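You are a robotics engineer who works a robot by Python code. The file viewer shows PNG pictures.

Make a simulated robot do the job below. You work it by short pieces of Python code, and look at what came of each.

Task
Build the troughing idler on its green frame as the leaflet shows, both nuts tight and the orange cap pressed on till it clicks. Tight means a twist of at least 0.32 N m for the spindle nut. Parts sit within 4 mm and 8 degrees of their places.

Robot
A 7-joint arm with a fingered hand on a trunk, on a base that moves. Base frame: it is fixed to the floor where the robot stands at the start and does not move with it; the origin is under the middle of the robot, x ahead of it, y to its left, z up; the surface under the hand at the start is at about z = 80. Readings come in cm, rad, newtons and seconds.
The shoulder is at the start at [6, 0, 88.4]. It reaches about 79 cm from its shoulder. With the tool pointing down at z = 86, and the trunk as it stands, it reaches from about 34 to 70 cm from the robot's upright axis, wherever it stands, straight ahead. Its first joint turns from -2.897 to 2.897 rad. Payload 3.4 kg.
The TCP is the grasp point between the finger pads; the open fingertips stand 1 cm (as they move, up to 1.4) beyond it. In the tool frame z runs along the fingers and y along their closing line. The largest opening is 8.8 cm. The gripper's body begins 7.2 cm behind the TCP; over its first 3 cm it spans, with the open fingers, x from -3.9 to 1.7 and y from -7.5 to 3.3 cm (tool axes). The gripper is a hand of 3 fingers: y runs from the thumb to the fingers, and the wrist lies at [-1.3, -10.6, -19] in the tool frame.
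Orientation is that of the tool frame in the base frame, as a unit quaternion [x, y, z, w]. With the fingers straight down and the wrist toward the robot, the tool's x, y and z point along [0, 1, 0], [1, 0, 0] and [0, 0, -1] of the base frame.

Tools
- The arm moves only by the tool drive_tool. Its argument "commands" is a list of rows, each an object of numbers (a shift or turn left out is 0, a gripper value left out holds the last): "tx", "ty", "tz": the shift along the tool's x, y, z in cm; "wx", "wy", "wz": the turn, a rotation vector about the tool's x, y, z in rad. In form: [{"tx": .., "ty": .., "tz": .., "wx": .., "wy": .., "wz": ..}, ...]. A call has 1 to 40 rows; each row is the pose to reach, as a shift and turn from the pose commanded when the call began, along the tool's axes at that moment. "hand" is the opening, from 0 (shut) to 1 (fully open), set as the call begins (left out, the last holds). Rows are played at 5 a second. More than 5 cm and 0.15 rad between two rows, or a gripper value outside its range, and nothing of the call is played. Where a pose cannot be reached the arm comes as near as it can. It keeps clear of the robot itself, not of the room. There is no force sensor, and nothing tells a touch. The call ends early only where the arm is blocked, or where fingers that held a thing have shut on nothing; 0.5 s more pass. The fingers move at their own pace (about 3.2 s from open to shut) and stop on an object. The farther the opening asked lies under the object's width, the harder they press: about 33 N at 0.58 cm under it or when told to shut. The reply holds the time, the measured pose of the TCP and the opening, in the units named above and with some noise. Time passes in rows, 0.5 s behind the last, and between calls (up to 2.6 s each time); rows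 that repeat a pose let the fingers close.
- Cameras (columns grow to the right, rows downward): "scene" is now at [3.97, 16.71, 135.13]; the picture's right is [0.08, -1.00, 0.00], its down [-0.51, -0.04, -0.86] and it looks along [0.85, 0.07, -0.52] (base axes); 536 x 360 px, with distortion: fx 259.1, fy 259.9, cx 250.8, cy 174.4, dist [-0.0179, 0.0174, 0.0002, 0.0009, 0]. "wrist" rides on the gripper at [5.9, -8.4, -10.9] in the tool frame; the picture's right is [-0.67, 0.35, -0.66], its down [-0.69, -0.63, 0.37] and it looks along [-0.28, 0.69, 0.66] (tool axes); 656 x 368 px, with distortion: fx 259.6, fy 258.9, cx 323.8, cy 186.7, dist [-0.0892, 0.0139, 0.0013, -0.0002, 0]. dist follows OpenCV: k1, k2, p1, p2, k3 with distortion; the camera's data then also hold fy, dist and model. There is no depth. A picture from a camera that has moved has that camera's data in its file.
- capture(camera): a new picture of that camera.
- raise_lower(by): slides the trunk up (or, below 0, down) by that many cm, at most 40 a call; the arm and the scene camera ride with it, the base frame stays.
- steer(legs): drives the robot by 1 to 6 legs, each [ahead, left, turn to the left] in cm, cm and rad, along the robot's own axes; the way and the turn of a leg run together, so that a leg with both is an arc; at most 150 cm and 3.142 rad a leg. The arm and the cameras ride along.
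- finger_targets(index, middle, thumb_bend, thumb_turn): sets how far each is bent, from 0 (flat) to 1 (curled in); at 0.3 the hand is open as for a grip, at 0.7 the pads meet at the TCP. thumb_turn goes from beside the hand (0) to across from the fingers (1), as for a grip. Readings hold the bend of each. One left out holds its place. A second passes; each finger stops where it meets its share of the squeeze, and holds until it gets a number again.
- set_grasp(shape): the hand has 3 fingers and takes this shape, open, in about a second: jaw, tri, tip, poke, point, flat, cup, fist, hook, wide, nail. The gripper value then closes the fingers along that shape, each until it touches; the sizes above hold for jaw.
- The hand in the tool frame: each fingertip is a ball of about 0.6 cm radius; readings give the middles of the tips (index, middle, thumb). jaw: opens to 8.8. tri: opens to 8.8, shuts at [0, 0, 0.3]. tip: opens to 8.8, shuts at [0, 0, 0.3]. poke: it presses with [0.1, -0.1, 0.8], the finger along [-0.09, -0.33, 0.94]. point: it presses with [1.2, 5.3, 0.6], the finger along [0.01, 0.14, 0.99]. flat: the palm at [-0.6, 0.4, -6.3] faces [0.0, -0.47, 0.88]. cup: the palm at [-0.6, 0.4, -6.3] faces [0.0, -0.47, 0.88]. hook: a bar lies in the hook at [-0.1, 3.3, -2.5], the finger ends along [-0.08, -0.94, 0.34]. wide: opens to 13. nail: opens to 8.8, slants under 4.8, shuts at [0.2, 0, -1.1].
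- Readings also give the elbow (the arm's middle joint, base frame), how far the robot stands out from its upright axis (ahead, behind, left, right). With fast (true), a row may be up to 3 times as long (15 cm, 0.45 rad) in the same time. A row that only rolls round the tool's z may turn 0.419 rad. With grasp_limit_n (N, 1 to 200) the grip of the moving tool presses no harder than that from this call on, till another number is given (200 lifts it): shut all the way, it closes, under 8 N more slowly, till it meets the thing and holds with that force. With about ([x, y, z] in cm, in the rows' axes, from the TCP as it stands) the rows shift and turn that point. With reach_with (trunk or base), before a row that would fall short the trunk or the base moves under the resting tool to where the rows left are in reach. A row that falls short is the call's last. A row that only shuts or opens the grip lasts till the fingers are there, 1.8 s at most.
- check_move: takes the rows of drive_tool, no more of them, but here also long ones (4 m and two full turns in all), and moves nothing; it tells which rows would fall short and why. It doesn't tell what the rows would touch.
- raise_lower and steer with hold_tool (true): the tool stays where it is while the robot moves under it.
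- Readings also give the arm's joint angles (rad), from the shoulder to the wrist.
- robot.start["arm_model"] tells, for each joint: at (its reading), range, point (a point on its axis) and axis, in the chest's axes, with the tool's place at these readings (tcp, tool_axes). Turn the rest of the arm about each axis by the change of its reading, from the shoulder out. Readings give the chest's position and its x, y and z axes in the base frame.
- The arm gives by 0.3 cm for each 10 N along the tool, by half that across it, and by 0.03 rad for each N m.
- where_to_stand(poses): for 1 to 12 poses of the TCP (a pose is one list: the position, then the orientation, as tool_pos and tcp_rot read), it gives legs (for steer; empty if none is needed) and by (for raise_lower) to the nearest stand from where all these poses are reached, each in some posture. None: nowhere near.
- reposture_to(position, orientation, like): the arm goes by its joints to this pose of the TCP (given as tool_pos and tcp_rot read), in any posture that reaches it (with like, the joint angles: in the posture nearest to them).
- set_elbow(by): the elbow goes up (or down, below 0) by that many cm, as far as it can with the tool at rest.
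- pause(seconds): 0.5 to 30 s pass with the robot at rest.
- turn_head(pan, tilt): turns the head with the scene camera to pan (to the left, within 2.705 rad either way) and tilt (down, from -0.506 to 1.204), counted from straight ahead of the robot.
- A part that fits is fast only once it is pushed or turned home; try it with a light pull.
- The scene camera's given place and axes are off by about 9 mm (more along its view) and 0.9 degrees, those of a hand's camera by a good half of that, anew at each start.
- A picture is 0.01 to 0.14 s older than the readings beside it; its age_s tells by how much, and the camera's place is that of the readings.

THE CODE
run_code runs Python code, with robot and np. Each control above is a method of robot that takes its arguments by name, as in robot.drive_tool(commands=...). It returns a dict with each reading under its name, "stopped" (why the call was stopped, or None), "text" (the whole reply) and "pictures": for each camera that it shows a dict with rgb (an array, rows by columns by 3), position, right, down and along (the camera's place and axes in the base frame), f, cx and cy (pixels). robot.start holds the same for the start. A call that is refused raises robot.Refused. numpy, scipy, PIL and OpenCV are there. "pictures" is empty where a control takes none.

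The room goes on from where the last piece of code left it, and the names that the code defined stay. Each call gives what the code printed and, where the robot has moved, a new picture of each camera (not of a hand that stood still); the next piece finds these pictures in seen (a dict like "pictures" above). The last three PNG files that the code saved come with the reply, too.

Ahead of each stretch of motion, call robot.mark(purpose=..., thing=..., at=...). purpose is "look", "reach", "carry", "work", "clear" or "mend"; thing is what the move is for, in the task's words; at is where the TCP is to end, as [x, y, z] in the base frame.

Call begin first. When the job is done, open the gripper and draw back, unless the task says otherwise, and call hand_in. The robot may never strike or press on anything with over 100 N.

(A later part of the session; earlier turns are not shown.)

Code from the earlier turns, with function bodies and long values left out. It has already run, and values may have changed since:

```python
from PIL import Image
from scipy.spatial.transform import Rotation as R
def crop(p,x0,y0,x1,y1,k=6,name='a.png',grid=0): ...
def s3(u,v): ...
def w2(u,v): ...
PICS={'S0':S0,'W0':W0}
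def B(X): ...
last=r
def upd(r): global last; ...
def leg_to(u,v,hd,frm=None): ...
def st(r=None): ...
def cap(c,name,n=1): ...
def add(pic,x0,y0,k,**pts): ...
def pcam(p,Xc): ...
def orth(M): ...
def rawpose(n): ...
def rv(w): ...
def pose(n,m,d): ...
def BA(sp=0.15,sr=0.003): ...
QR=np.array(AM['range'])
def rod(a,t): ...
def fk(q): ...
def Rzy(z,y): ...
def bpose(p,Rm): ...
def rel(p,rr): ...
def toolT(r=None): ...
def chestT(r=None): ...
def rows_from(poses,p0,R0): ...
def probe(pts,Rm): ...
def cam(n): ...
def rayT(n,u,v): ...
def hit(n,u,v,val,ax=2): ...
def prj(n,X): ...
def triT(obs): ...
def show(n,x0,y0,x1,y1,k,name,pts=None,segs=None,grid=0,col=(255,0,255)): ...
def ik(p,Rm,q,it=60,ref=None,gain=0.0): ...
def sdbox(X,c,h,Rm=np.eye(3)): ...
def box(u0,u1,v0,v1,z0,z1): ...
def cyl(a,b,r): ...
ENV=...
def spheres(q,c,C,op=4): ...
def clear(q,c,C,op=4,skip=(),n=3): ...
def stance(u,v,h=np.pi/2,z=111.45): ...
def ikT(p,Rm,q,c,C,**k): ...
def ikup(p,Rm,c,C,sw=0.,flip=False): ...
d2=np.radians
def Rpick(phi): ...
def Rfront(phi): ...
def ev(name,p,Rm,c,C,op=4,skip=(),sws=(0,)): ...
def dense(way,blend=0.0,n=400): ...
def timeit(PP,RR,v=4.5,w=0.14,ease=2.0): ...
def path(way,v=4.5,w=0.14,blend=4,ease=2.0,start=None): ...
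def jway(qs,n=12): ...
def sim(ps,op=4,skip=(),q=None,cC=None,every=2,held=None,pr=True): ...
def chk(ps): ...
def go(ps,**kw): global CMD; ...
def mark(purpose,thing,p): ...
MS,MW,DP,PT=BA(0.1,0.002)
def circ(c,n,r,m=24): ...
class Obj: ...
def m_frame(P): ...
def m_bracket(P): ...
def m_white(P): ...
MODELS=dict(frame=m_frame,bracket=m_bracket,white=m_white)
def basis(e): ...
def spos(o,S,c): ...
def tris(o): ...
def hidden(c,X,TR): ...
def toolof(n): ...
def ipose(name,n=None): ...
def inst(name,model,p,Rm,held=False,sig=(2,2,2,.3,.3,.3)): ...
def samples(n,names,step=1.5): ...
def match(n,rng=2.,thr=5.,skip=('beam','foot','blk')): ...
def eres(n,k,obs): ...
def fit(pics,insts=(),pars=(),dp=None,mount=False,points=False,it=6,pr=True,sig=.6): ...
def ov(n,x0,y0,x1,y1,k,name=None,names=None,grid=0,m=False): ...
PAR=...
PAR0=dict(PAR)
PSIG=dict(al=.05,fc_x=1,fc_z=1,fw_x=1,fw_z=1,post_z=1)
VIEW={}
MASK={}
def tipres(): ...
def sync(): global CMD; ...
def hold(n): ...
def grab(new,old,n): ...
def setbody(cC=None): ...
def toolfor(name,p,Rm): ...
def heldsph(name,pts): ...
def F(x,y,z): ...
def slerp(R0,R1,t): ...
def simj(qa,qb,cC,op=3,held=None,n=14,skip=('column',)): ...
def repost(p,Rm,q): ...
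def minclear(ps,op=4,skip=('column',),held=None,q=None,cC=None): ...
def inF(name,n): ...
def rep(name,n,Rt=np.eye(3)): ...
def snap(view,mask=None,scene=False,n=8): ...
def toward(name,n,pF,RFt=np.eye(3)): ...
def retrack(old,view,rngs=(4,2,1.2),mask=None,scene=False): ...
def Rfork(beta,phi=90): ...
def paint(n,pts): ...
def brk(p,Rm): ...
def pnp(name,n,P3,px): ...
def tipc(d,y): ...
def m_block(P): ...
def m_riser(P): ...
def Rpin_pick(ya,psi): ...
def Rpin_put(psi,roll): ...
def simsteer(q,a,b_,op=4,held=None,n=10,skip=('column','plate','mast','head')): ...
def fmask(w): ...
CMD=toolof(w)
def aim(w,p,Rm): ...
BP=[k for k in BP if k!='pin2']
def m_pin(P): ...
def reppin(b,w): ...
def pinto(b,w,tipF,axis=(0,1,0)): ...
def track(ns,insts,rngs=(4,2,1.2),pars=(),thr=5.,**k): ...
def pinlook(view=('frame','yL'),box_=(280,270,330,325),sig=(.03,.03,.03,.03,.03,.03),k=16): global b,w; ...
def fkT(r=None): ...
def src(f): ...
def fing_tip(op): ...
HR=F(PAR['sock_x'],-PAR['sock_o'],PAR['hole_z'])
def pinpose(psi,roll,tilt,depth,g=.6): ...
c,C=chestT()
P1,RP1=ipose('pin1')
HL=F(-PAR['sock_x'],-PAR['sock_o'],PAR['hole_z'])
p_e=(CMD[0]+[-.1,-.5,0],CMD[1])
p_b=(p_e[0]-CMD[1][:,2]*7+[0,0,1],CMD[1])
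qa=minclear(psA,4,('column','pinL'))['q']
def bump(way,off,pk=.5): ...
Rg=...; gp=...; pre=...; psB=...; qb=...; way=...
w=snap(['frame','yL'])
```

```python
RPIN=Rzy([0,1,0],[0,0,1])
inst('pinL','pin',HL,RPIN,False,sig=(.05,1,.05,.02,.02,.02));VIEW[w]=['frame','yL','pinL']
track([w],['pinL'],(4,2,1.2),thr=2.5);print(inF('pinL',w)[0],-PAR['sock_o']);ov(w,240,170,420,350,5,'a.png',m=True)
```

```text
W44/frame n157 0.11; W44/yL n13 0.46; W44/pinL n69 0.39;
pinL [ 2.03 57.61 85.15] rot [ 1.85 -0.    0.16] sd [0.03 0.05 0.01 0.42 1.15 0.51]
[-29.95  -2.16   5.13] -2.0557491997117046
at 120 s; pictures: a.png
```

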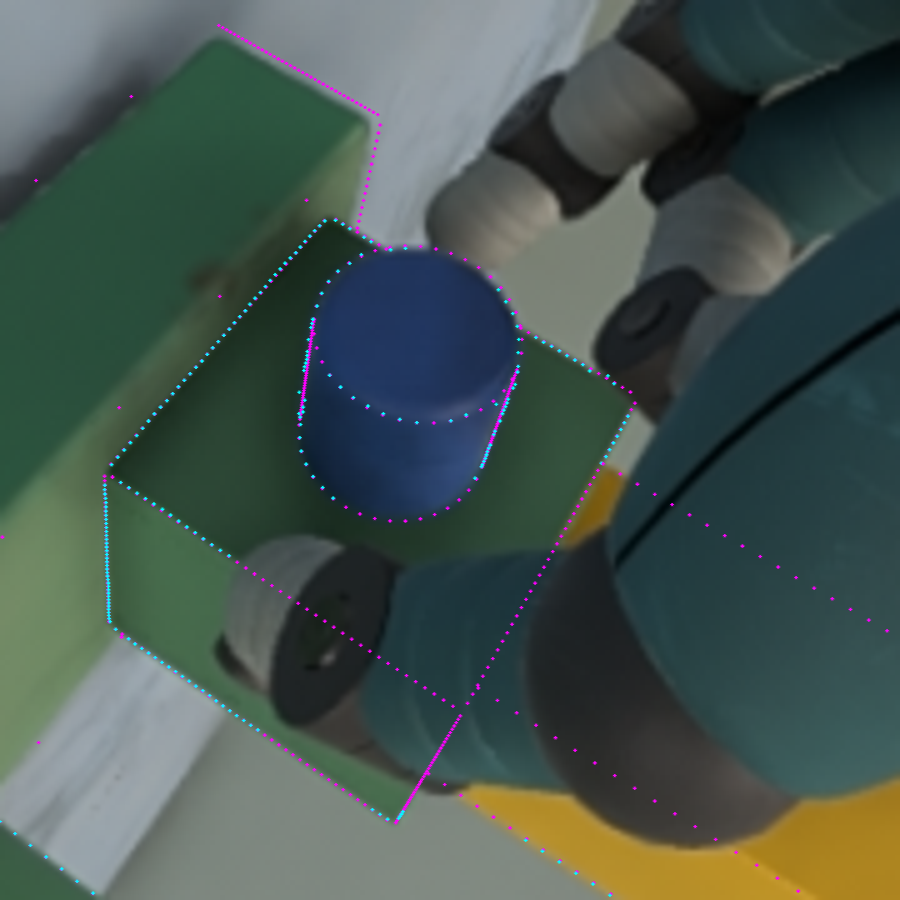

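```python
Rg=Rpin_pick(23,70);gp=P1+[0,0,.8]-.3*Rg[:,2];pre=gp-3*Rg[:,2]+[0,0,1]
c,C=chestT();qb,L=ikup(pre,Rg,c,C,.3,True)
way=[p_b]+bump(jway([qa,qb]),[-.5,-2,4],.72)
psB=path(way,blend=5);print(minclear(psB,4,('column','pinL')))
mark('reach','right blue pin',gp)
go(psB)
w=snap(BP,scene=True);track([w],[],(4,2,1.2));print(DP[w]);ov(w,150,60,450,368,3,'a.png',m=True)
```

```text
{'arm': (1.7, 'pin1', 'tip', 22), 'held': (99,), 'e': np.float64(0.01), 'dq': np.float64(0.19), 'q': array([ 0.9 ,  0.93, -0.24,  2.23, -0.8 , -1.44,  1.49])}
!! ["joints allow a turn about the tool's z of: [1.047, -5.061]"]
stop None | tcpT [33.19 33.56 88.65] open 3.69 | robotT [ 6.01 -3.76] 1.577 chest z 111.27 | q [0.894, 0.92, -0.248, 2.241, -0.798, -1.436, 1.497] t 125.9
  err [-0.08 -0.11  0.2 ] deg [-0.    0.02 -0.04] elbow [ 24.77  16.18 124.52] tips [[0.04, 2.4, 0.23], [-0.7, -0.29, -3.86], [0.0, -2.46, 0.3]]
W45/frame n514 0.16; W45/yR n86 0.27; W45/wh1 n55 0.18; W45/wh2 n49 0.16; W45/pin1 n69 0.16; W45/block n162 0.22; W45/riser n153 1.00;
[-0.   -0.03  0.17 -0.   -0.    0.  ]
at 126 s; pictures: scene, wrist, a.png
```

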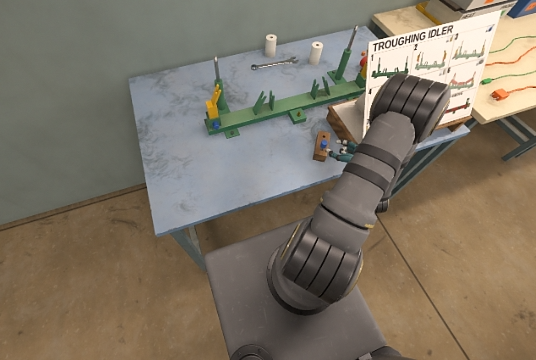

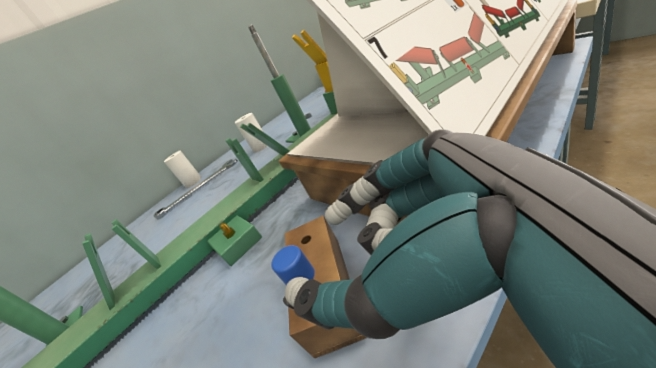

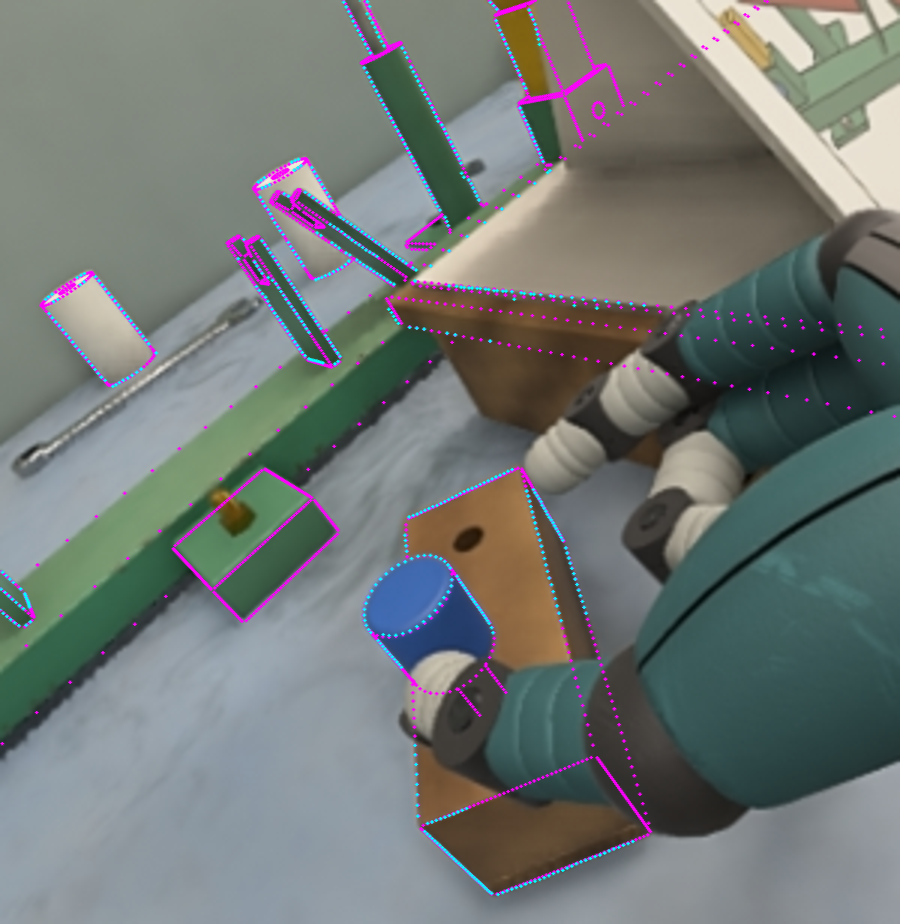

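```python
gp=P1+[0,0,.8]-Rg@[.11,-.04,.25]
go(path([aim(w,gp,Rg)],v=1.2))
w=snap(BP);track([w],[],(4,2,1.2));pt,Rt=toolof(w);print('knob in tool',Rt.T@(P1+[0,0,.8]-pt));ov(w,240,170,420,350,5,'a.png',m=True)
```

```text
!! ["joints allow a turn about the tool's z of: [1.047, -5.061]"]
stop None | tcpT [32.32 36.61 86.12] open 3.69 | robotT [ 6.01 -3.76] 1.577 chest z 111.27 | q [0.86, 1.011, -0.175, 2.168, -0.702, -1.412, 1.456] t 127.3
  err [0.14 0.18 0.04] deg [ 0.    0.16 -0.14] elbow [ 25.04  17.66 122.13] tips [[0.04, 2.4, 0.23], [-0.7, -0.29, -3.86], [0.0, -2.46, 0.3]]
W46/frame n522 0.20; W46/yR n126 0.28; W46/wh1 n51 0.29; W46/wh2 n22 0.39; W46/pin1 n80 0.28; W46/block n97 0.29; W46/riser n135 0.75;
knob in tool [ 0.19 -0.13  0.22]
at 127 s; pictures: scene, wrist, a.png
```

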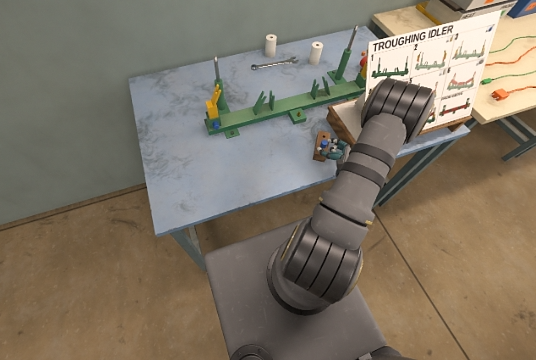

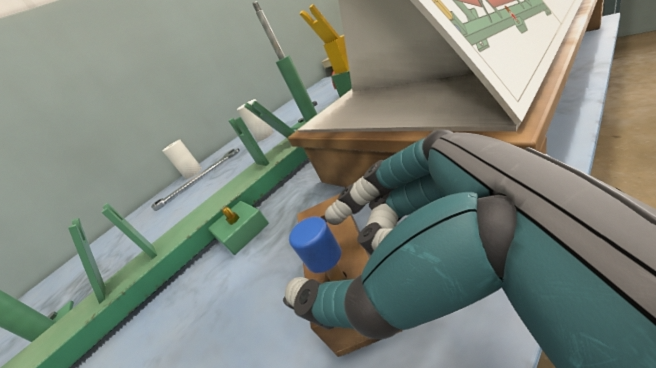

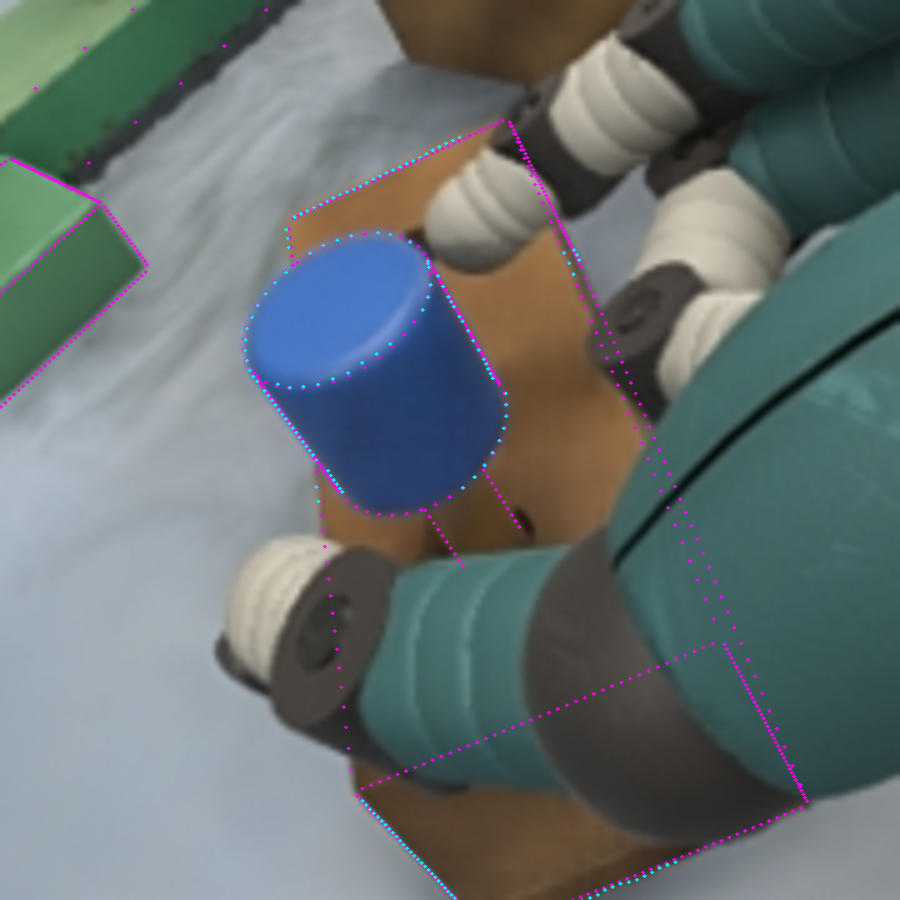

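```python
grab('p1_a','pin1',w);b='p1_a'
go(hold(1),hand=0,grasp_limit_n=15)
mark('carry','right blue pin',HR-[0,.8,0])
go(path([(CMD[0]+[0,0,6],CMD[1])],v=1.0))
PM=fmask(w)
pinlook(('frame','yR','block','wh1'),(270,200,380,330),sig=(.1,.1,.1,.05,.05,.05),k=6)
```

```text
!! ["joints allow a turn about the tool's z of: [1.047, -5.061]"]
stop None | tcpT [32.3  36.59 86.12] open 1.8 | robotT [ 6.01 -3.76] 1.577 chest z 111.27 | q [0.86, 1.009, -0.175, 2.169, -0.702, -1.41, 1.456] t 129.2
  err [0.13 0.17 0.04] deg [ 0.02  0.25 -0.09] elbow [ 25.04  17.66 122.13] tips [[0.71, 1.21, 0.37], [-0.68, -0.31, -4.48], [0.01, -1.28, 0.24]]
!! ["joints allow a turn about the tool's z of: [0.873, -5.061]"]
stop None | tcpT [32.08 36.42 92.22] open 1.29 | robotT [ 6.01 -3.76] 1.577 chest z 111.27 | q [0.843, 0.761, -0.202, 2.304, -0.75, -1.323, 1.525] t 131.4
  err [-0.09 -0.01  0.14] deg [0.07 0.17 0.05] elbow [ 22.22  15.66 127.84] tips [[-0.06, 1.26, 0.35], [-0.69, -0.22, -4.92], [0.42, -1.33, 0.16]]
W47/p1_47 n38 0.20; W47/frame n616 0.19; W47/yR n106 0.29; W47/block n5 1.48; W47/wh1 n60 0.38;
p1_47 [-0.51  0.08  0.35] rot [0.24 5.6  0.43] sd [0.03 0.05 0.05 2.66 0.81 1.34]
shoulder [  0.26 -23.23  11.54] tip [  0.02 -22.78   6.75] axis [-0.05  0.09 -0.99] | in hand [ 0.52  0.08 -0.15] [-0.9  -0.01  0.44]
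at 131 s; pictures: scene, wrist, a.png
```

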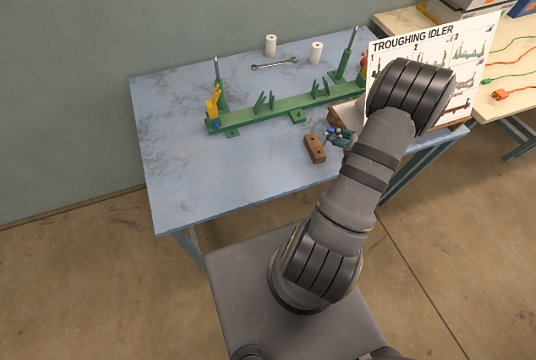

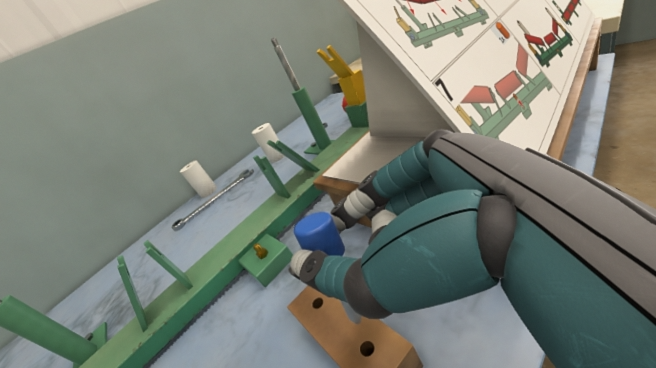

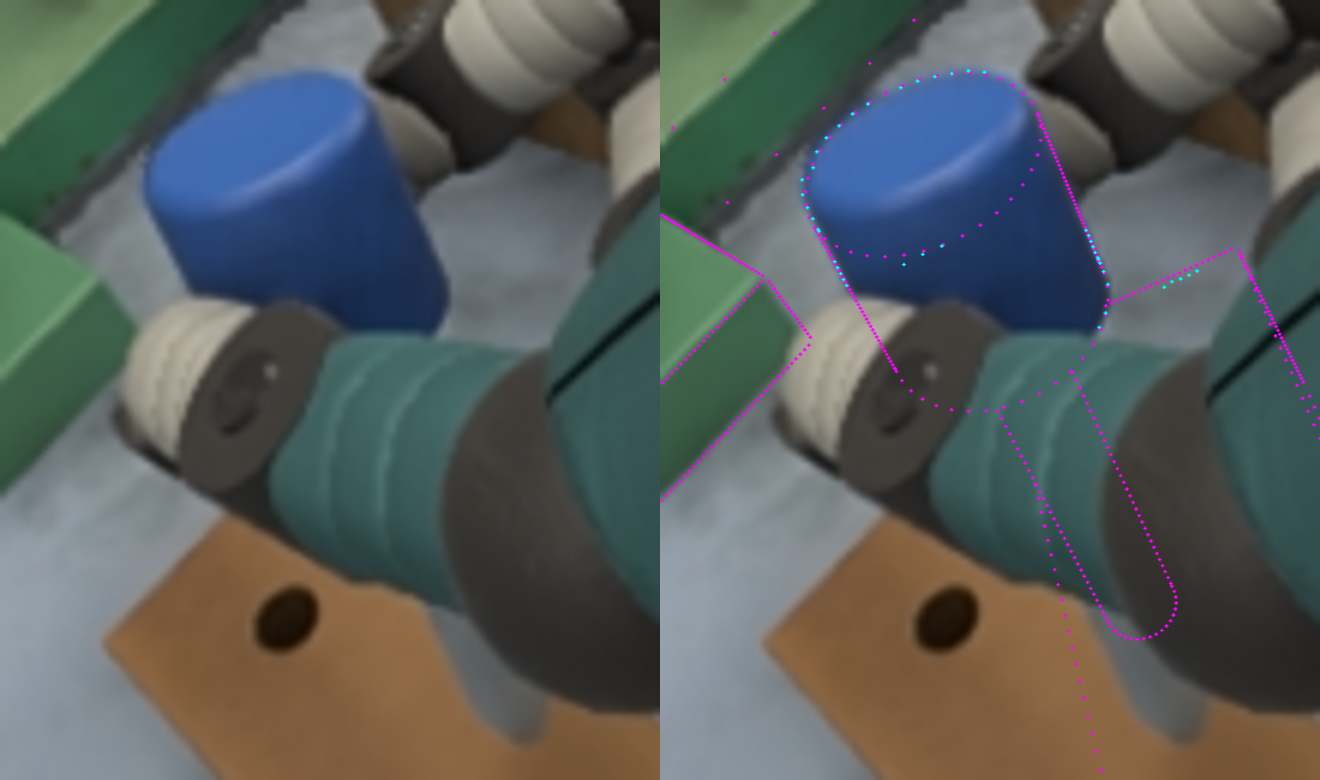

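```python
h1=hit(w,317.3,302.8,83.55);h2=hit(w,367,348.7,83.55);print(h1,h2,np.linalg.norm(h1-h2),(h1+h2)/2,np.degrees(np.arctan2(*(h1-h2)[[1,0]])))
pb0,Rb0=ipose('block');print(pb0,np.degrees(np.arctan2(Rb0[1,0],Rb0[0,0])))
an=np.arctan2(*(h1-h2)[[1,0]]);inst('block2','block',[*((h1+h2)/2)[:2],80],rv([0,0,an]),False,sig=(2,2,.02,.003,.003,.3))
VIEW[w]=['frame','yR','wh1','block2'];track([w],['block2']);pb1,Rb1=ipose('block2');print(pb1-pb0,np.degrees(R.from_matrix(Rb1@Rb0.T).as_rotvec()))
inst('p1_b','pin',*ipose(b),True,sig=(.3,.3,.3,.2,.2,.2));b='p1_b'
pnp(b,w,[[0,0,-2],[0,0,4.7],[0,0,3.2]],[[312,222.5],[355.5,318],[349,305.5]])
VIEW[w]+= [b];MASK[w]=[[(289,262),(293,251),(305,248),(320,249),(328,254),(360,256),(390,215),(440,200),(440,345),(370,320),(354,314),(346,304),(328,298),(305,285),(288,270)],[(330,212),(336,200),(380,160),(420,160),(400,200),(350,228),(340,235),(334,218)]]
track([w],[b],(4,2,1.2),thr=2.5);reppin(b,w)
Image.fromarray(np.hstack([crop(PICS[w],270,200,380,330,6,None,10),ov(w,270,200,380,330,6,m=True)])).save('a.png')
```

```text
[31.18 41.53 83.55] [30.73 35.9  83.55] 5.644417973094885 [30.95 38.71 83.55] 85.48194484401839
[33.67 38.82 79.99] 54.77261177285436
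W47/frame n586 0.17; W47/yR n103 0.29; W47/wh1 n58 0.38; W47/block2 n39 0.18;
block2 [30.96 38.73 80.  ] rot [0.   0.   0.61] sd [0.02 0.03 0.02 0.17 0.17 0.28]
[-2.71 -0.09  0.01] [ 0.    0.   31.32]
[-0.   0.  -0.3  0.2  0.4 -0.2]
W47/frame n616 0.18; W47/yR n106 0.28; W47/wh1 n60 0.38; W47/block2 n45 0.13; W47/p1_b n78 0.17;
p1_b [-0.47 -0.1   0.2 ] rot [ 5.7  -6.48  7.96] sd [0.03 0.04 0.05 2.84 0.49 1.39]
shoulder [  0.14 -23.41  11.62] tip [ -0.61 -23.79   6.88] axis [-0.16 -0.08 -0.98] | in hand [ 0.6   0.1  -0.17] [-0.93 -0.17  0.32]
at 131 s; pictures: a.png
```

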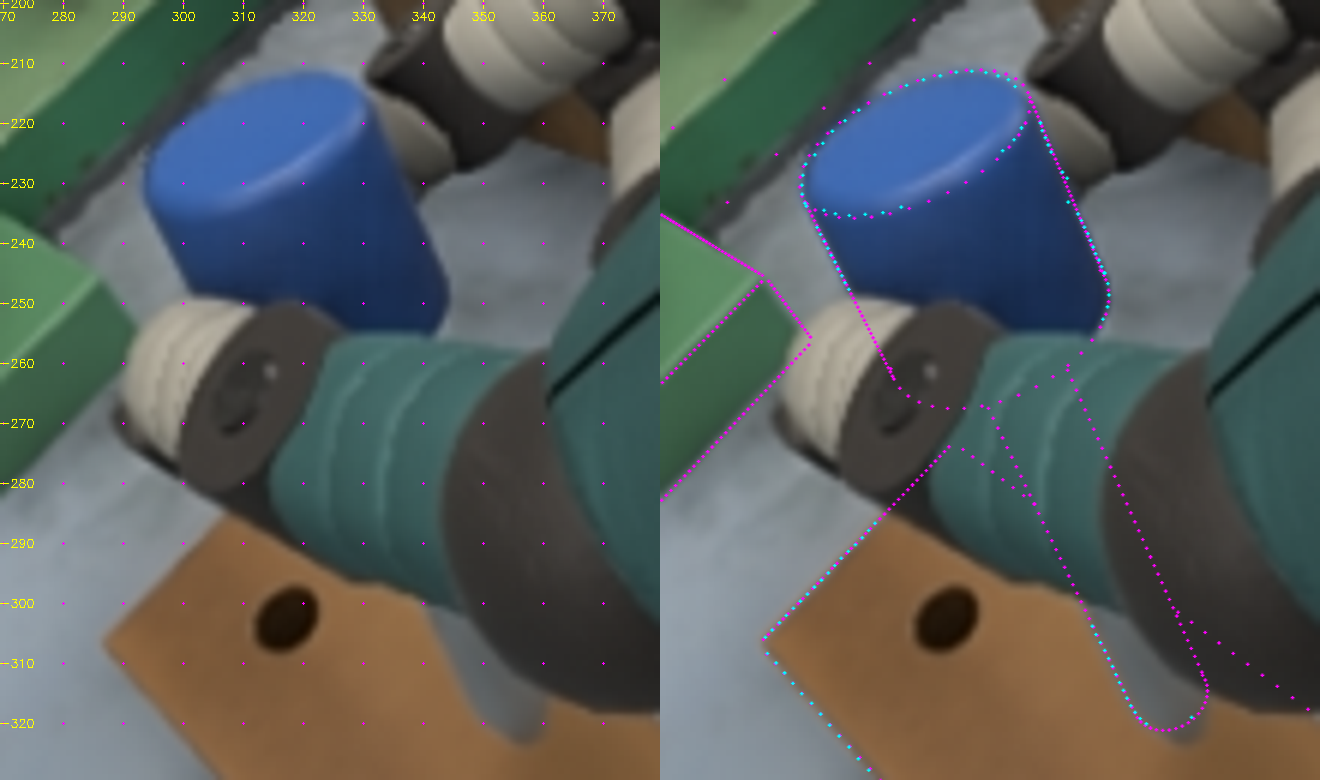

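```python
cap('wrist','Wx',24)
im=PICS['Wx']['rgb'].astype(float);d=im[...,0]-im[...,2];g=np.clip(255-(d+10)*3,0,255).astype(np.uint8)
Image.fromarray(np.hstack([crop(PICS['Wx'],332,292,372,332,16,None,5),crop(np.dstack([g]*3),332,292,372,332,16,None,5)])).save('a.png')
print([ (k,VIEW[k]) for k in VIEW if k[0]=='W' and k[1:].isdigit() and 33<=int(k[1:])<=43])
cap('scene','Sx',16);crop(PICS['Sx'],310,110,360,160,16,'b.png')
```

```text
[('W33', ['frame', 'yL', 'yR', 'wh1', 'wh2', 'pin1', 'pin2', 'block', 'riser']), ('W34', ['p2_a', 'frame', 'yL', 'yR', 'wh1', 'wh2', 'pin1', 'block', 'riser']), ('W35', ['p2_35', 'frame', 'yL', 'yR', 'wh1', 'wh2', 'pin1', 'block', 'riser']), ('W36', ['p2_n', 'frame', 'yL']), ('W37', ['p2_37', 'frame', 'yL']), ('W38', ['p2_37', 'frame', 'yL']), ('W39', ['p2_39', 'frame', 'yL']), ('W40', ['p2_40', 'frame', 'yL']), ('W41', ['frame', 'yL']), ('W42', ['frame', 'yL']), ('W43', ['frame', 'yL'])]
at 131 s; pictures: a.png, b.png
```

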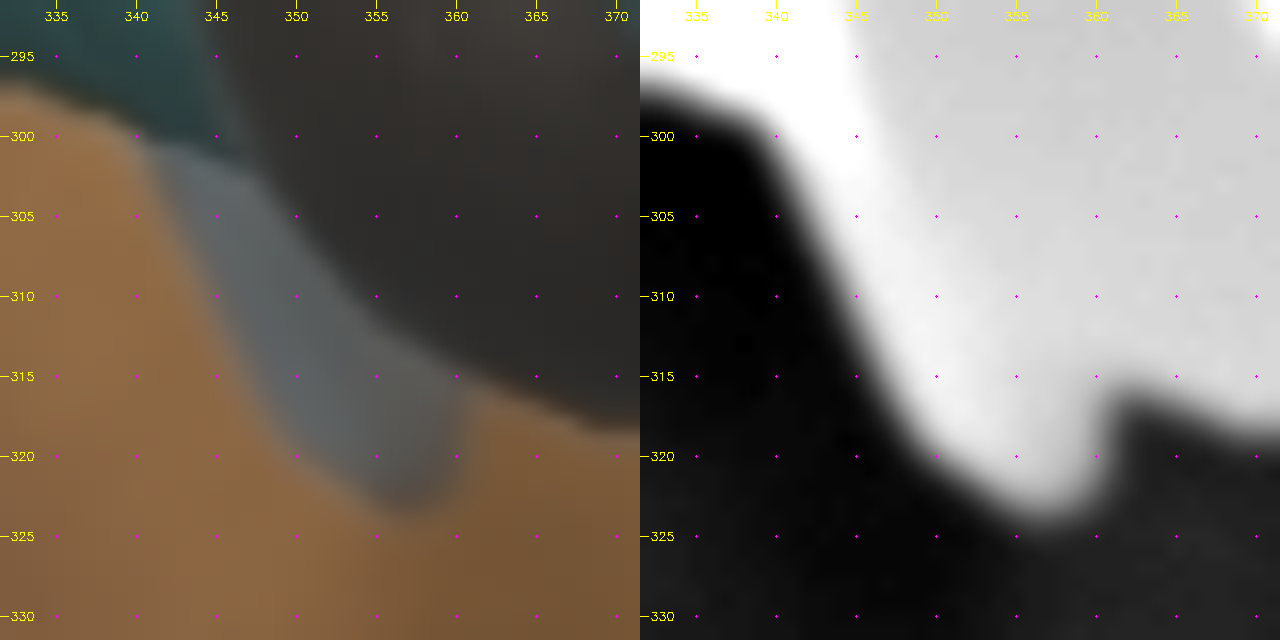

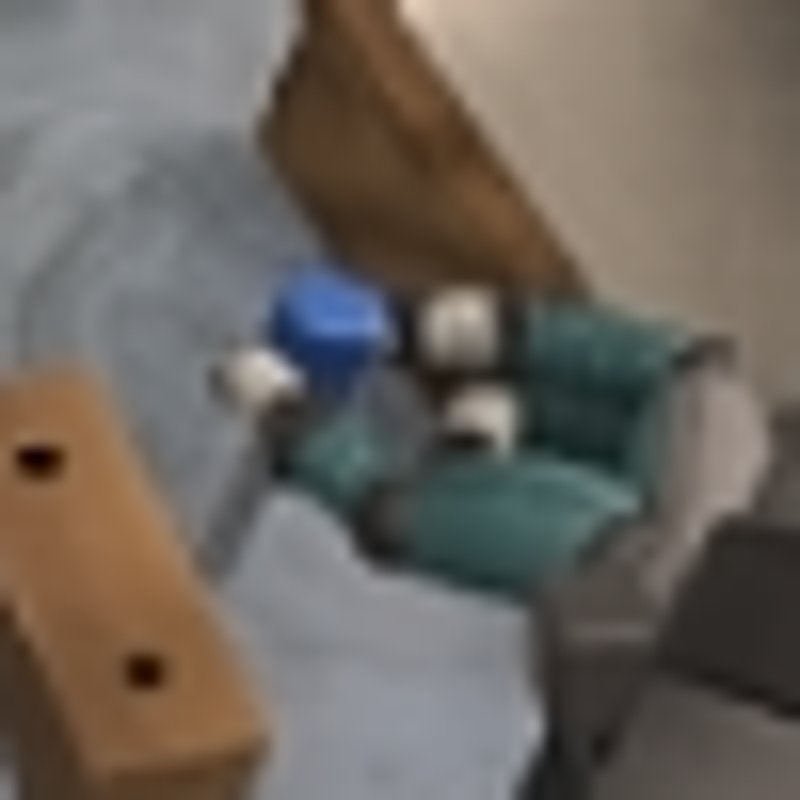

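```python
def m_pin(P):
    o=Obj();o.cyl((0,0,-P['k_L']+P['k_b']),(0,0,-P['k_b']),P['k_r'],'knob',ends=(1,1));o.cyl((0,0,0),(0,0,P['p_L']),P['p_r'],'ax',ends=(0,0));o.cyl((0,0,P['p_L2']-.02),(0,0,P['p_L2']),P['p_r2'],'ax',ends=(0,1));return o.done()
MODELS['pin']=m_pin
for k_,v_,sg_ in (('p_L2',5.15,.3),('p_r2',.22,.1)): PAR[k_]=v_;PAR0[k_]=v_;PSIG[k_]=sg_
PM=MASK[w];PICS['S47']=PICS['Sx'];VIEW['S47']=['frame','yL','wh1','wh2','block2',b];MASK['S47']=[[(323,131),(329,131),(345,134),(345,150),(332,146),(326,139)]]
track([w,'S47'],[b],(2,1.2,1.2),pars=('p_L2','p_r2'),thr=2.5);reppin(b,w)
Image.fromarray(np.hstack([ov(w,285,205,375,330,6,m=True),ov('S47',305,105,355,155,15,m=True)])).save('a.png')
```

```text
W47/frame n616 0.18; W47/yR n106 0.28; W47/wh1 n60 0.38; W47/block2 n45 0.14; W47/p1_b n83 0.16; S47/frame n172 0.14; S47/yL n13 0.19; S47/wh1 n39 0.19; S47/wh2 n37 0.15; S47/block2 n79 0.18; S47/p1_b n17 0.07;
p1_b [-0.47 -0.12  0.18] rot [ 7.74 -7.15  8.14] sd [0.02 0.04 0.05 3.9  0.69 1.88]
p_L2 5.106(0.10), p_r2 0.217(0.05)
W47/frame n617 0.18; W47/yR n106 0.28; W47/wh1 n60 0.38; W47/block2 n45 0.14; W47/p1_b n85 0.16; S47/frame n172 0.14; S47/yL n13 0.19; S47/wh1 n39 0.19; S47/wh2 n37 0.15; S47/block2 n79 0.18; S47/p1_b n18 0.08;
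p1_b [-0.47 -0.12  0.18] rot [ 0.34 -7.97 11.18] sd [0.02 0.04 0.04 4.43 0.42 1.57]
p_L2 5.108(0.10), p_r2 0.208(0.04)
shoulder [  0.13 -23.44  11.63] tip [ -0.66 -23.92   6.91] axis [-0.17 -0.1  -0.98] | in hand [ 0.6   0.09 -0.18] [-0.93 -0.19  0.31]
at 131 s; pictures: a.png
```

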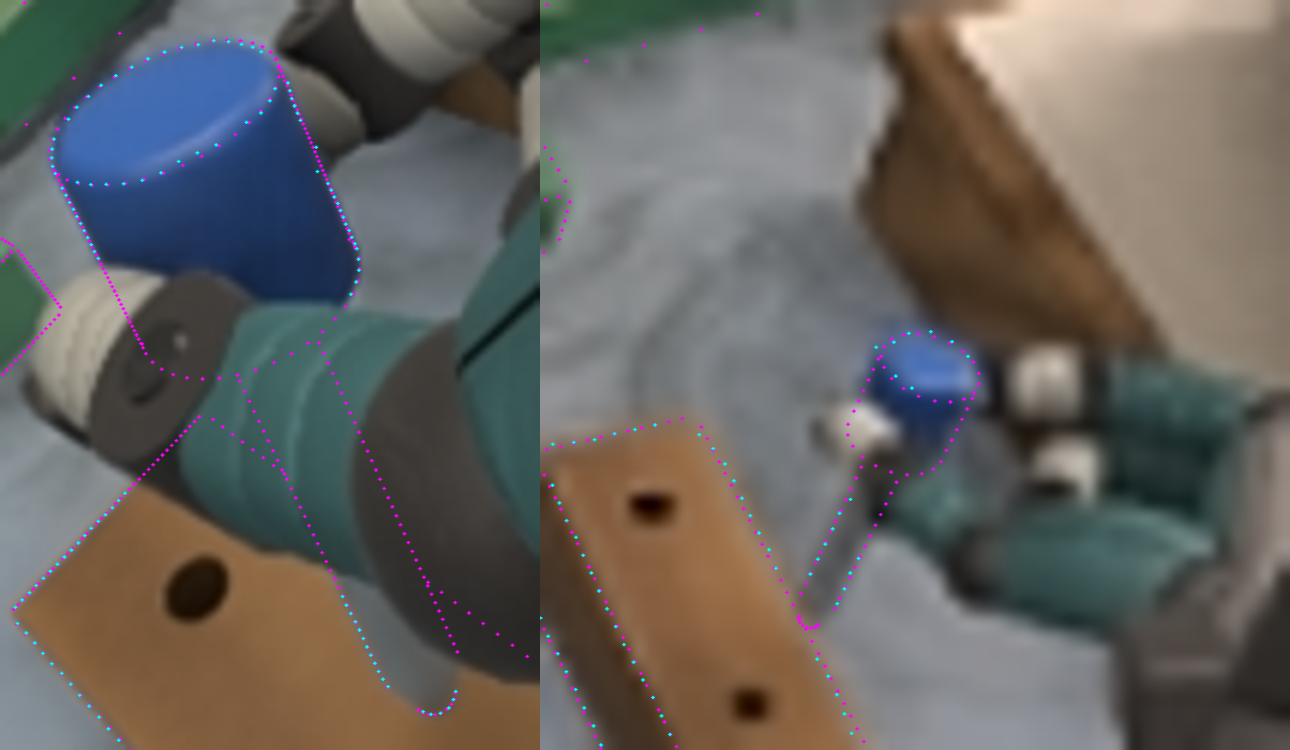

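```python
del ENV['pin1'];ENV['block']=lambda X:sdbox(X,pb1+[0,0,1.78],np.array([5,2,1.78]),Rb1)
def minrot(a,b_):
    cr=np.cross(a,b_);return rv(cr/max(np.linalg.norm(cr),1e-9)*np.arctan2(np.linalg.norm(cr),np.dot(a,b_)))
def pinpose(roll,tilt,depth,yaw=0):
    ph,Rh=ipose(b);R0_=Rpin_put(70,roll);R0_=minrot(R0_@Rh[:,2],[0,1,0])@R0_
    Rt=rv([0,0,d2(yaw)])@rv([-d2(tilt),0,0]);Rm=Rt@R0_;ax=Rt@[0,1,0]
    tip=HR+ax*depth;return tip-Rm@(ph+Rh[:,2]*PAR['p_L2']),Rm
def knobpts():
    ph,Rh=ipose(b);a=np.linspace(0,2*np.pi,16,endpoint=False);P=np.r_[np.c_[np.cos(a),np.sin(a),-2+0*a],np.c_[np.cos(a),np.sin(a),-1+0*a]];return np.c_[ph+P@Rh.T,np.zeros(len(P))]
SEQ=[(28,-.5),(22,0),(18,.35),(13,.7),(7,1.2),(3,1.8),(0,2.4),(0,3.5),(0,5.1)]
cC=stance(27,33);setbody(cC)
for roll in (-5,0,5,10):
  for sw in (.65,):
    print(roll,sw)
    for tl,dp_ in SEQ:
        p,Rm=pinpose(roll,tl,dp_);q,L=ikup(p,Rm,*cC,sw,True);X,r_,nm=spheres(q,*cC,1.4)
        isf=np.array([a in('tip','fing') for a in nm]);ds={k:f(X)-r_ for k,f in ENV.items() if k not in('column',)}
        K=p+knobpts()[:,:3]@Rm.T
        print('  ',tl,dp_,p,round(L,1),min((round(float(d[isf].min()),2),k) for k,d in ds.items()),sorted((round(float(d[~isf].min()),1),k,np.array(nm)[~isf][d[~isf].argmin()].item()) for k,d in ds.items())[:2],'knob %.2f'%ENV['riser'](K).min(),'m%.2f'%np.minimum(q-QR[:,0],QR[:,1]-q).min())
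setbody()
```

```text
-5 0.65
   28 -0.5 [61.95 52.27 88.12] 51.9 (0.97, 'riser') [(1.7, 'leaf', 'upper'), (1.9, 'yR', 'hand5')] knob 0.72 m0.16
   22 0 [61.95 52.46 87.35] 51.3 (0.92, 'riser') [(1.3, 'sup', 'cam'), (1.6, 'leaf', 'upper')] knob 0.15 m0.20
   18 0.35 [61.95 52.65 86.88] 51.0 (0.95, 'riser') [(0.7, 'sup', 'cam'), (1.5, 'leaf', 'upper')] knob 0.38 m0.22
   13 0.7 [61.95 52.87 86.35] 50.7 (0.83, 'riser') [(0.1, 'sup', 'cam'), (1.4, 'leaf', 'upper')] knob 0.64 m0.23
   7 1.2 [61.95 53.27 85.79] 50.4 (0.7, 'riser') [(-0.3, 'sup', 'cam'), (1.1, 'leaf', 'upper')] knob 1.13 m0.25
   3 1.8 [61.95 53.84 85.45] 50.3 (0.74, 'riser') [(-0.3, 'sup', 'cam'), (1.0, 'leaf', 'upper')] knob 1.76 m0.25
   0 2.4 [61.95 54.44 85.25] 50.2 (1.09, 'riser') [(-0.3, 'sup', 'cam'), (0.8, 'leaf', 'upper')] knob 2.40 m0.25
   0 3.5 [61.95 55.54 85.25] 50.5 (1.05, 'sockR') [(0.1, 'sup', 'cam'), (0.9, 'leaf', 'upper')] knob 3.50 m0.24
   0 5.1 [61.95 57.14 85.25] 51.0 (-0.33, 'sockR') [(0.2, 'yR', 'hand4'), (1.0, 'leaf', 'upper')] knob 5.10 m0.23
0 0.65
   28 -0.5 [61.95 52.26 88.12] 50.5 (0.87, 'riser') [(1.8, 'yR', 'hand5'), (2.9, 'leaf', 'upper')] knob 0.71 m0.27
   22 0 [61.95 52.45 87.35] 49.9 (0.87, 'riser') [(2.2, 'sup', 'cam'), (2.3, 'yR', 'hand5')] knob 0.15 m0.30
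   18 0.35 [61.95 52.65 86.87] 49.6 (0.83, 'riser') [(1.6, 'sup', 'cam'), (2.4, 'yR', 'hand4')] knob 0.38 m0.32
   13 0.7 [61.95 52.87 86.35] 49.1 (0.77, 'riser') [(1.0, 'sup', 'cam'), (2.6, 'leaf', 'upper')] knob 0.64 m0.34
   7 1.2 [61.95 53.27 85.78] 48.8 (0.53, 'riser') [(0.6, 'sup', 'cam'), (2.4, 'leaf', 'upper')] knob 1.13 m0.35
   3 1.8 [61.95 53.84 85.45] 48.6 (0.65, 'riser') [(0.5, 'sup', 'cam'), (2.2, 'leaf', 'upper')] knob 1.76 m0.35
   0 2.4 [61.95 54.44 85.25] 48.6 (1.05, 'riser') [(0.5, 'sup', 'cam'), (2.1, 'leaf', 'upper')] knob 2.40 m0.35
   0 3.5 [61.95 55.54 85.25] 48.9 (1.0, 'sockR') [(0.8, 'sup', 'cam'), (1.5, 'yR', 'hand4')] knob 3.50 m0.35
   0 5.1 [61.95 57.14 85.25] 49.3 (-0.33, 'sockR') [(0.0, 'yR', 'hand4'), (1.8, 'sup', 'cam')] knob 5.10 m0.34
5 0.65
   28 -0.5 [61.95 52.26 88.12] 49.1 (0.78, 'riser') [(1.7, 'yR', 'hand4'), (4.2, 'leaf', 'upper')] knob 0.71 m0.25
   22 0 [61.95 52.45 87.35] 48.4 (0.83, 'riser') [(2.0, 'yR', 'hand4'), (3.1, 'sup', 'cam')] knob 0.15 m0.31
   18 0.35 [61.95 52.65 86.87] 48.0 (0.71, 'riser') [(2.3, 'yR', 'hand4'), (2.5, 'sup', 'cam')] knob 0.37 m0.36
   13 0.7 [61.95 52.87 86.35] 47.5 (0.72, 'riser') [(1.9, 'sup', 'cam'), (2.6, 'yR', 'hand4')] knob 0.64 m0.42
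   7 1.2 [61.95 53.27 85.78] 47.1 (0.36, 'riser') [(1.5, 'sup', 'cam'), (2.8, 'yR', 'hand4')] knob 1.12 m0.46
   3 1.8 [61.95 53.84 85.44] 46.9 (0.58, 'riser') [(1.3, 'sup', 'cam'), (2.7, 'yR', 'hand4')] knob 1.76 m0.46
   0 2.4 [61.95 54.44 85.24] 46.9 (1.04, 'riser') [(1.3, 'sup', 'cam'), (2.5, 'yR', 'hand4')] knob 2.40 m0.46
   0 3.5 [61.95 55.54 85.24] 47.2 (0.99, 'sockR') [(1.5, 'yR', 'hand4'), (1.7, 'sup', 'cam')] knob 3.50 m0.45
   0 5.1 [61.95 57.14 85.24] 47.7 (-0.34, 'sockR') [(0.0, 'yR', 'hand4'), (2.6, 'sup', 'cam')] knob 5.10 m0.44
10 0.65
   28 -0.5 [61.94 52.26 88.11] 47.6 (0.69, 'riser') [(1.2, 'yR', 'hand4'), (5.1, 'leaf', 'upper')] knob 0.72 m0.23
   22 0 [61.94 52.45 87.35] 46.9 (0.74, 'riser') [(1.6, 'yR', 'hand4'), (4.1, 'sup', 'cam')] knob 0.15 m0.31
   18 0.35 [61.94 52.65 86.87] 46.4 (0.6, 'riser') [(1.9, 'yR', 'hand4'), (3.5, 'sup', 'cam')] knob 0.38 m0.36
   13 0.7 [61.94 52.87 86.35] 45.9 (0.54, 'riser') [(2.3, 'yR', 'hand4'), (2.9, 'sup', 'cam')] knob 0.64 m0.42
   7 1.2 [61.94 53.27 85.78] 45.4 (0.21, 'riser') [(2.4, 'sup', 'cam'), (2.7, 'yR', 'hand4')] knob 1.13 m0.50
   3 1.8 [61.94 53.84 85.44] 45.2 (0.54, 'riser') [(2.3, 'sup', 'cam'), (2.7, 'yR', 'hand4')] knob 1.76 m0.56
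   0 2.4 [61.94 54.44 85.24] 45.1 (1.04, 'riser') [(2.3, 'sup', 'cam'), (2.5, 'yR', 'hand4')] knob 2.40 m0.56
   0 3.5 [61.94 55.54 85.24] 45.4 (1.02, 'sockR') [(1.5, 'yR', 'hand4'), (2.6, 'sup', 'cam')] knob 3.50 m0.55
   0 5.1 [61.94 57.14 85.24] 45.9 (-0.33, 'sockR') [(0.1, 'yR', 'hand4'), (3.4, 'sockR', 'hand5')] knob 5.10 m0.55
at 131 s; pictures: none, as the robot has not moved
```

```python
PINS=[[0,0,-1,1.3],[0,0,1,.4],[0,0,3,.4],[0,0,4.9,.35]];HP=heldsph(b,PINS)
ST=(27,33);cC=stance(*ST);c,C=chestT();qn=np.array(last['joint angles'])
ph_,Rh_=pinpose(6,28,-.8);qh,L=ikup(ph_,Rh_,*cC,.65,True);print(ph_,qh,L)
Rtr=rv([0,0,d2(38)])@pinpose(6,10,0)[1];ptr=np.array([41,65,98.]);qtr,L=ikup(ptr,Rtr,*cC,.7,True);print(qtr,L)
psA=path(jway([qn,qtr]));print(len(psA));qa=sim(psA,1.4,('column',),held=HP);chk(psA)
print(simsteer(qa,(6,-3.8),ST,1.4,HP))
setbody(cC)
psC=path([([54,54.5,95],rv([0,0,d2(10)])@pinpose(6,22,0)[1]),(ph_+[-.5,0,3],Rh_),(ph_,Rh_)],v=3,start=(ptr,Rtr));sim(psC,1.4,('column',),q=qa,cC=cC,held=HP,every=1);setbody()
```

```text
[61.95 52.   88.26] [ 0.67  1.08 -0.75  1.37 -2.62 -1.61 -0.09] 48.65864094698543
[-0.4   0.74 -1.22  1.9  -2.49 -1.67 -0.46] 38.922338146925355
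28
0 [31.54 36.64 92.06] [ 0.83  0.77 -0.22  2.3  -0.78 -1.33  1.48] e0.0 dq0.05 [(4.4, 'leaf', 'hand5'), (6.3, 'riser', 'fing')] (2.8, 'block')
2 [29.05 37.42 91.93] [ 0.77  0.76 -0.26  2.27 -0.92 -1.34  1.34] e0.0 dq0.07 [(5.8, 'leaf', 'hand5'), (7.5, 'block', 'tip')] (2.7, 'block')
4 [26.7  37.7  91.67] [ 0.71  0.75 -0.3   2.24 -1.05 -1.35  1.19] e0.0 dq0.07 [(7.6, 'block', 'tip'), (7.7, 'leaf', 'hand5')] (2.7, 'block')
6 [24.58 37.58 91.36] [ 0.66  0.73 -0.34  2.21 -1.19 -1.35  1.05] e0.0 dq0.07 [(8.1, 'block', 'tip'), (9.9, 'leaf', 'hand5')] (3.1, 'block')
8 [22.73 37.12 91.07] [ 0.6   0.72 -0.37  2.18 -1.33 -1.35  0.91] e0.0 dq0.07 [(8.7, 'block', 'fing'), (9.7, 'table', 'tip')] (3.9, 'block')
10 [21.21 36.41 90.85] [ 0.55  0.7  -0.41  2.15 -1.47 -1.35  0.78] e0.0 dq0.07 [(9.1, 'block', 'fing'), (9.3, 'plate', 'cam')] (4.9, 'block')
12 [20.02 35.52 90.74] [ 0.5   0.67 -0.43  2.12 -1.62 -1.34  0.65] e0.0 dq0.08 [(9.2, 'plate', 'cam'), (9.4, 'table', 'tip')] (6.1, 'block')
14 [19.2  34.49 90.79] [ 0.45  0.65 -0.45  2.1  -1.77 -1.34  0.53] e0.0 dq0.08 [(9.4, 'table', 'tip'), (9.7, 'plate', 'cam')] (7.4, 'block')
16 [18.72 33.41 91.06] [ 0.4   0.62 -0.47  2.07 -1.93 -1.34  0.41] e0.0 dq0.08 [(9.8, 'table', 'tip'), (10.3, 'leaf', 'hand0')] (8.8, 'block')
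18 [18.55 32.33 91.59] [ 0.36  0.58 -0.49  2.04 -2.1  -1.35  0.31] e0.0 dq0.08 [(10.1, 'leaf', 'hand0'), (10.4, 'table', 'tip')] (9.9, 'table')
20 [18.67 31.3  92.43] [ 0.31  0.54 -0.49  2.01 -2.26 -1.36  0.21] e0.0 dq0.08 [(10.1, 'leaf', 'hand0'), (11.1, 'mast', 'sh')] (11.1, 'table')
22 [19.02 30.34 93.62] [ 0.26  0.5  -0.5   1.97 -2.44 -1.38  0.11] e0.0 dq0.09 [(10.4, 'leaf', 'hand0'), (11.1, 'mast', 'sh')] (12.4, 'table')
24 [19.54 29.5  95.22] [ 0.21  0.46 -0.49  1.94 -2.61 -1.42  0.01] e0.0 dq0.09 [(11.1, 'leaf', 'hand0'), (11.1, 'mast', 'sh')] (14.0, 'table')
26 [20.19 28.75 97.28] [ 0.17  0.41 -0.48  1.91 -2.79 -1.47 -0.09] e0.0 dq0.09 [(11.1, 'mast', 'sh'), (12.2, 'leaf', 'hand0')] (14.3, 'plate')
27 [20.35 28.58 97.82] [ 0.15  0.39 -0.48  1.9  -2.83 -1.49 -0.12] e0.0 dq0.04 [(11.1, 'mast', 'sh'), (12.2, 'plate', 'fing')] (14.2, 'plate')
would fall short: row 25 (row 25: joint 4 at its end (1 is at the shoulder); short by 0.6 cm and 3.613 rad; another posture of the arm reaches the last pose; with reach_with the robot looks for a place from which the rows are in reach)
((0.1, 'leaf', 'cam', np.float64(0.4)), (6.0, 'forkR', np.float64(0.9)))
0 [42.08 64.13 97.75] [ 0.18  0.4  -0.5   1.91 -2.84 -1.49 -0.12] e0.0 dq0.02 [(5.4, 'spR', 'cam'), (6.2, 'forkR', 'tip')] (6.1, 'forkR')
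1 [44.24 62.39 97.25] [ 0.22  0.43 -0.54  1.91 -2.84 -1.49 -0.11] e0.0 dq0.05 [(5.5, 'forkR', 'tip'), (5.6, 'spR', 'cam')] (5.3, 'forkR')
2 [46.4  60.64 96.75] [ 0.27  0.46 -0.57  1.9  -2.84 -1.49 -0.11] e0.0 dq0.05 [(5.0, 'forkR', 'tip'), (6.4, 'spR', 'hand2')] (4.8, 'forkR')
3 [48.55 58.9  96.26] [ 0.32  0.5  -0.61  1.87 -2.84 -1.49 -0.11] e0.0 dq0.05 [(4.5, 'forkR', 'tip'), (5.5, 'spR', 'hand2')] (4.1, 'forkR')
4 [50.71 57.16 95.76] [ 0.38  0.55 -0.64  1.84 -2.83 -1.5  -0.1 ] e0.0 dq0.06 [(4.7, 'yR', 'fing'), (5.0, 'forkR', 'tip')] (3.6, 'forkR')
5 [52.93 55.53 95.15] [ 0.44  0.61 -0.66  1.79 -2.82 -1.51 -0.1 ] e0.0 dq0.06 [(2.6, 'yR', 'fing'), (5.9, 'spR', 'hand2')] (5.1, 'forkR')
6 [55.27 54.22 94.28] [ 0.51  0.69 -0.67  1.72 -2.8  -1.53 -0.09] e0.0 dq0.08 [(1.6, 'yR', 'fing'), (6.4, 'sup', 'fing')] (4.8, 'yR')
7 [57.67 53.27 93.16] [ 0.58  0.79 -0.68  1.61 -2.77 -1.56 -0.08] e0.0 dq0.10 [(1.5, 'yR', 'hand4'), (5.4, 'riser', 'tip')] (2.9, 'yR')
8 [59.92 52.53 91.66] [ 0.65  0.9  -0.67  1.5  -2.74 -1.59 -0.06] e0.0 dq0.12 [(1.3, 'yR', 'hand4'), (3.8, 'riser', 'tip')] (0.8, 'yR')
9 [61.71 52.   89.65] [ 0.71  1.   -0.66  1.39 -2.72 -1.6  -0.04] e0.0 dq0.11 [(1.8, 'riser', 'tip'), (2.0, 'yR', 'hand5')] (0.5, 'sockR')
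10 [61.95 52.   88.26] [ 0.73  1.04 -0.65  1.37 -2.7  -1.59 -0.04] e0.0 dq0.04 [(0.6, 'riser', 'tip'), (1.8, 'yR', 'hand4')] (0.3, 'riser')
at 131 s; pictures: scene, wrist
```

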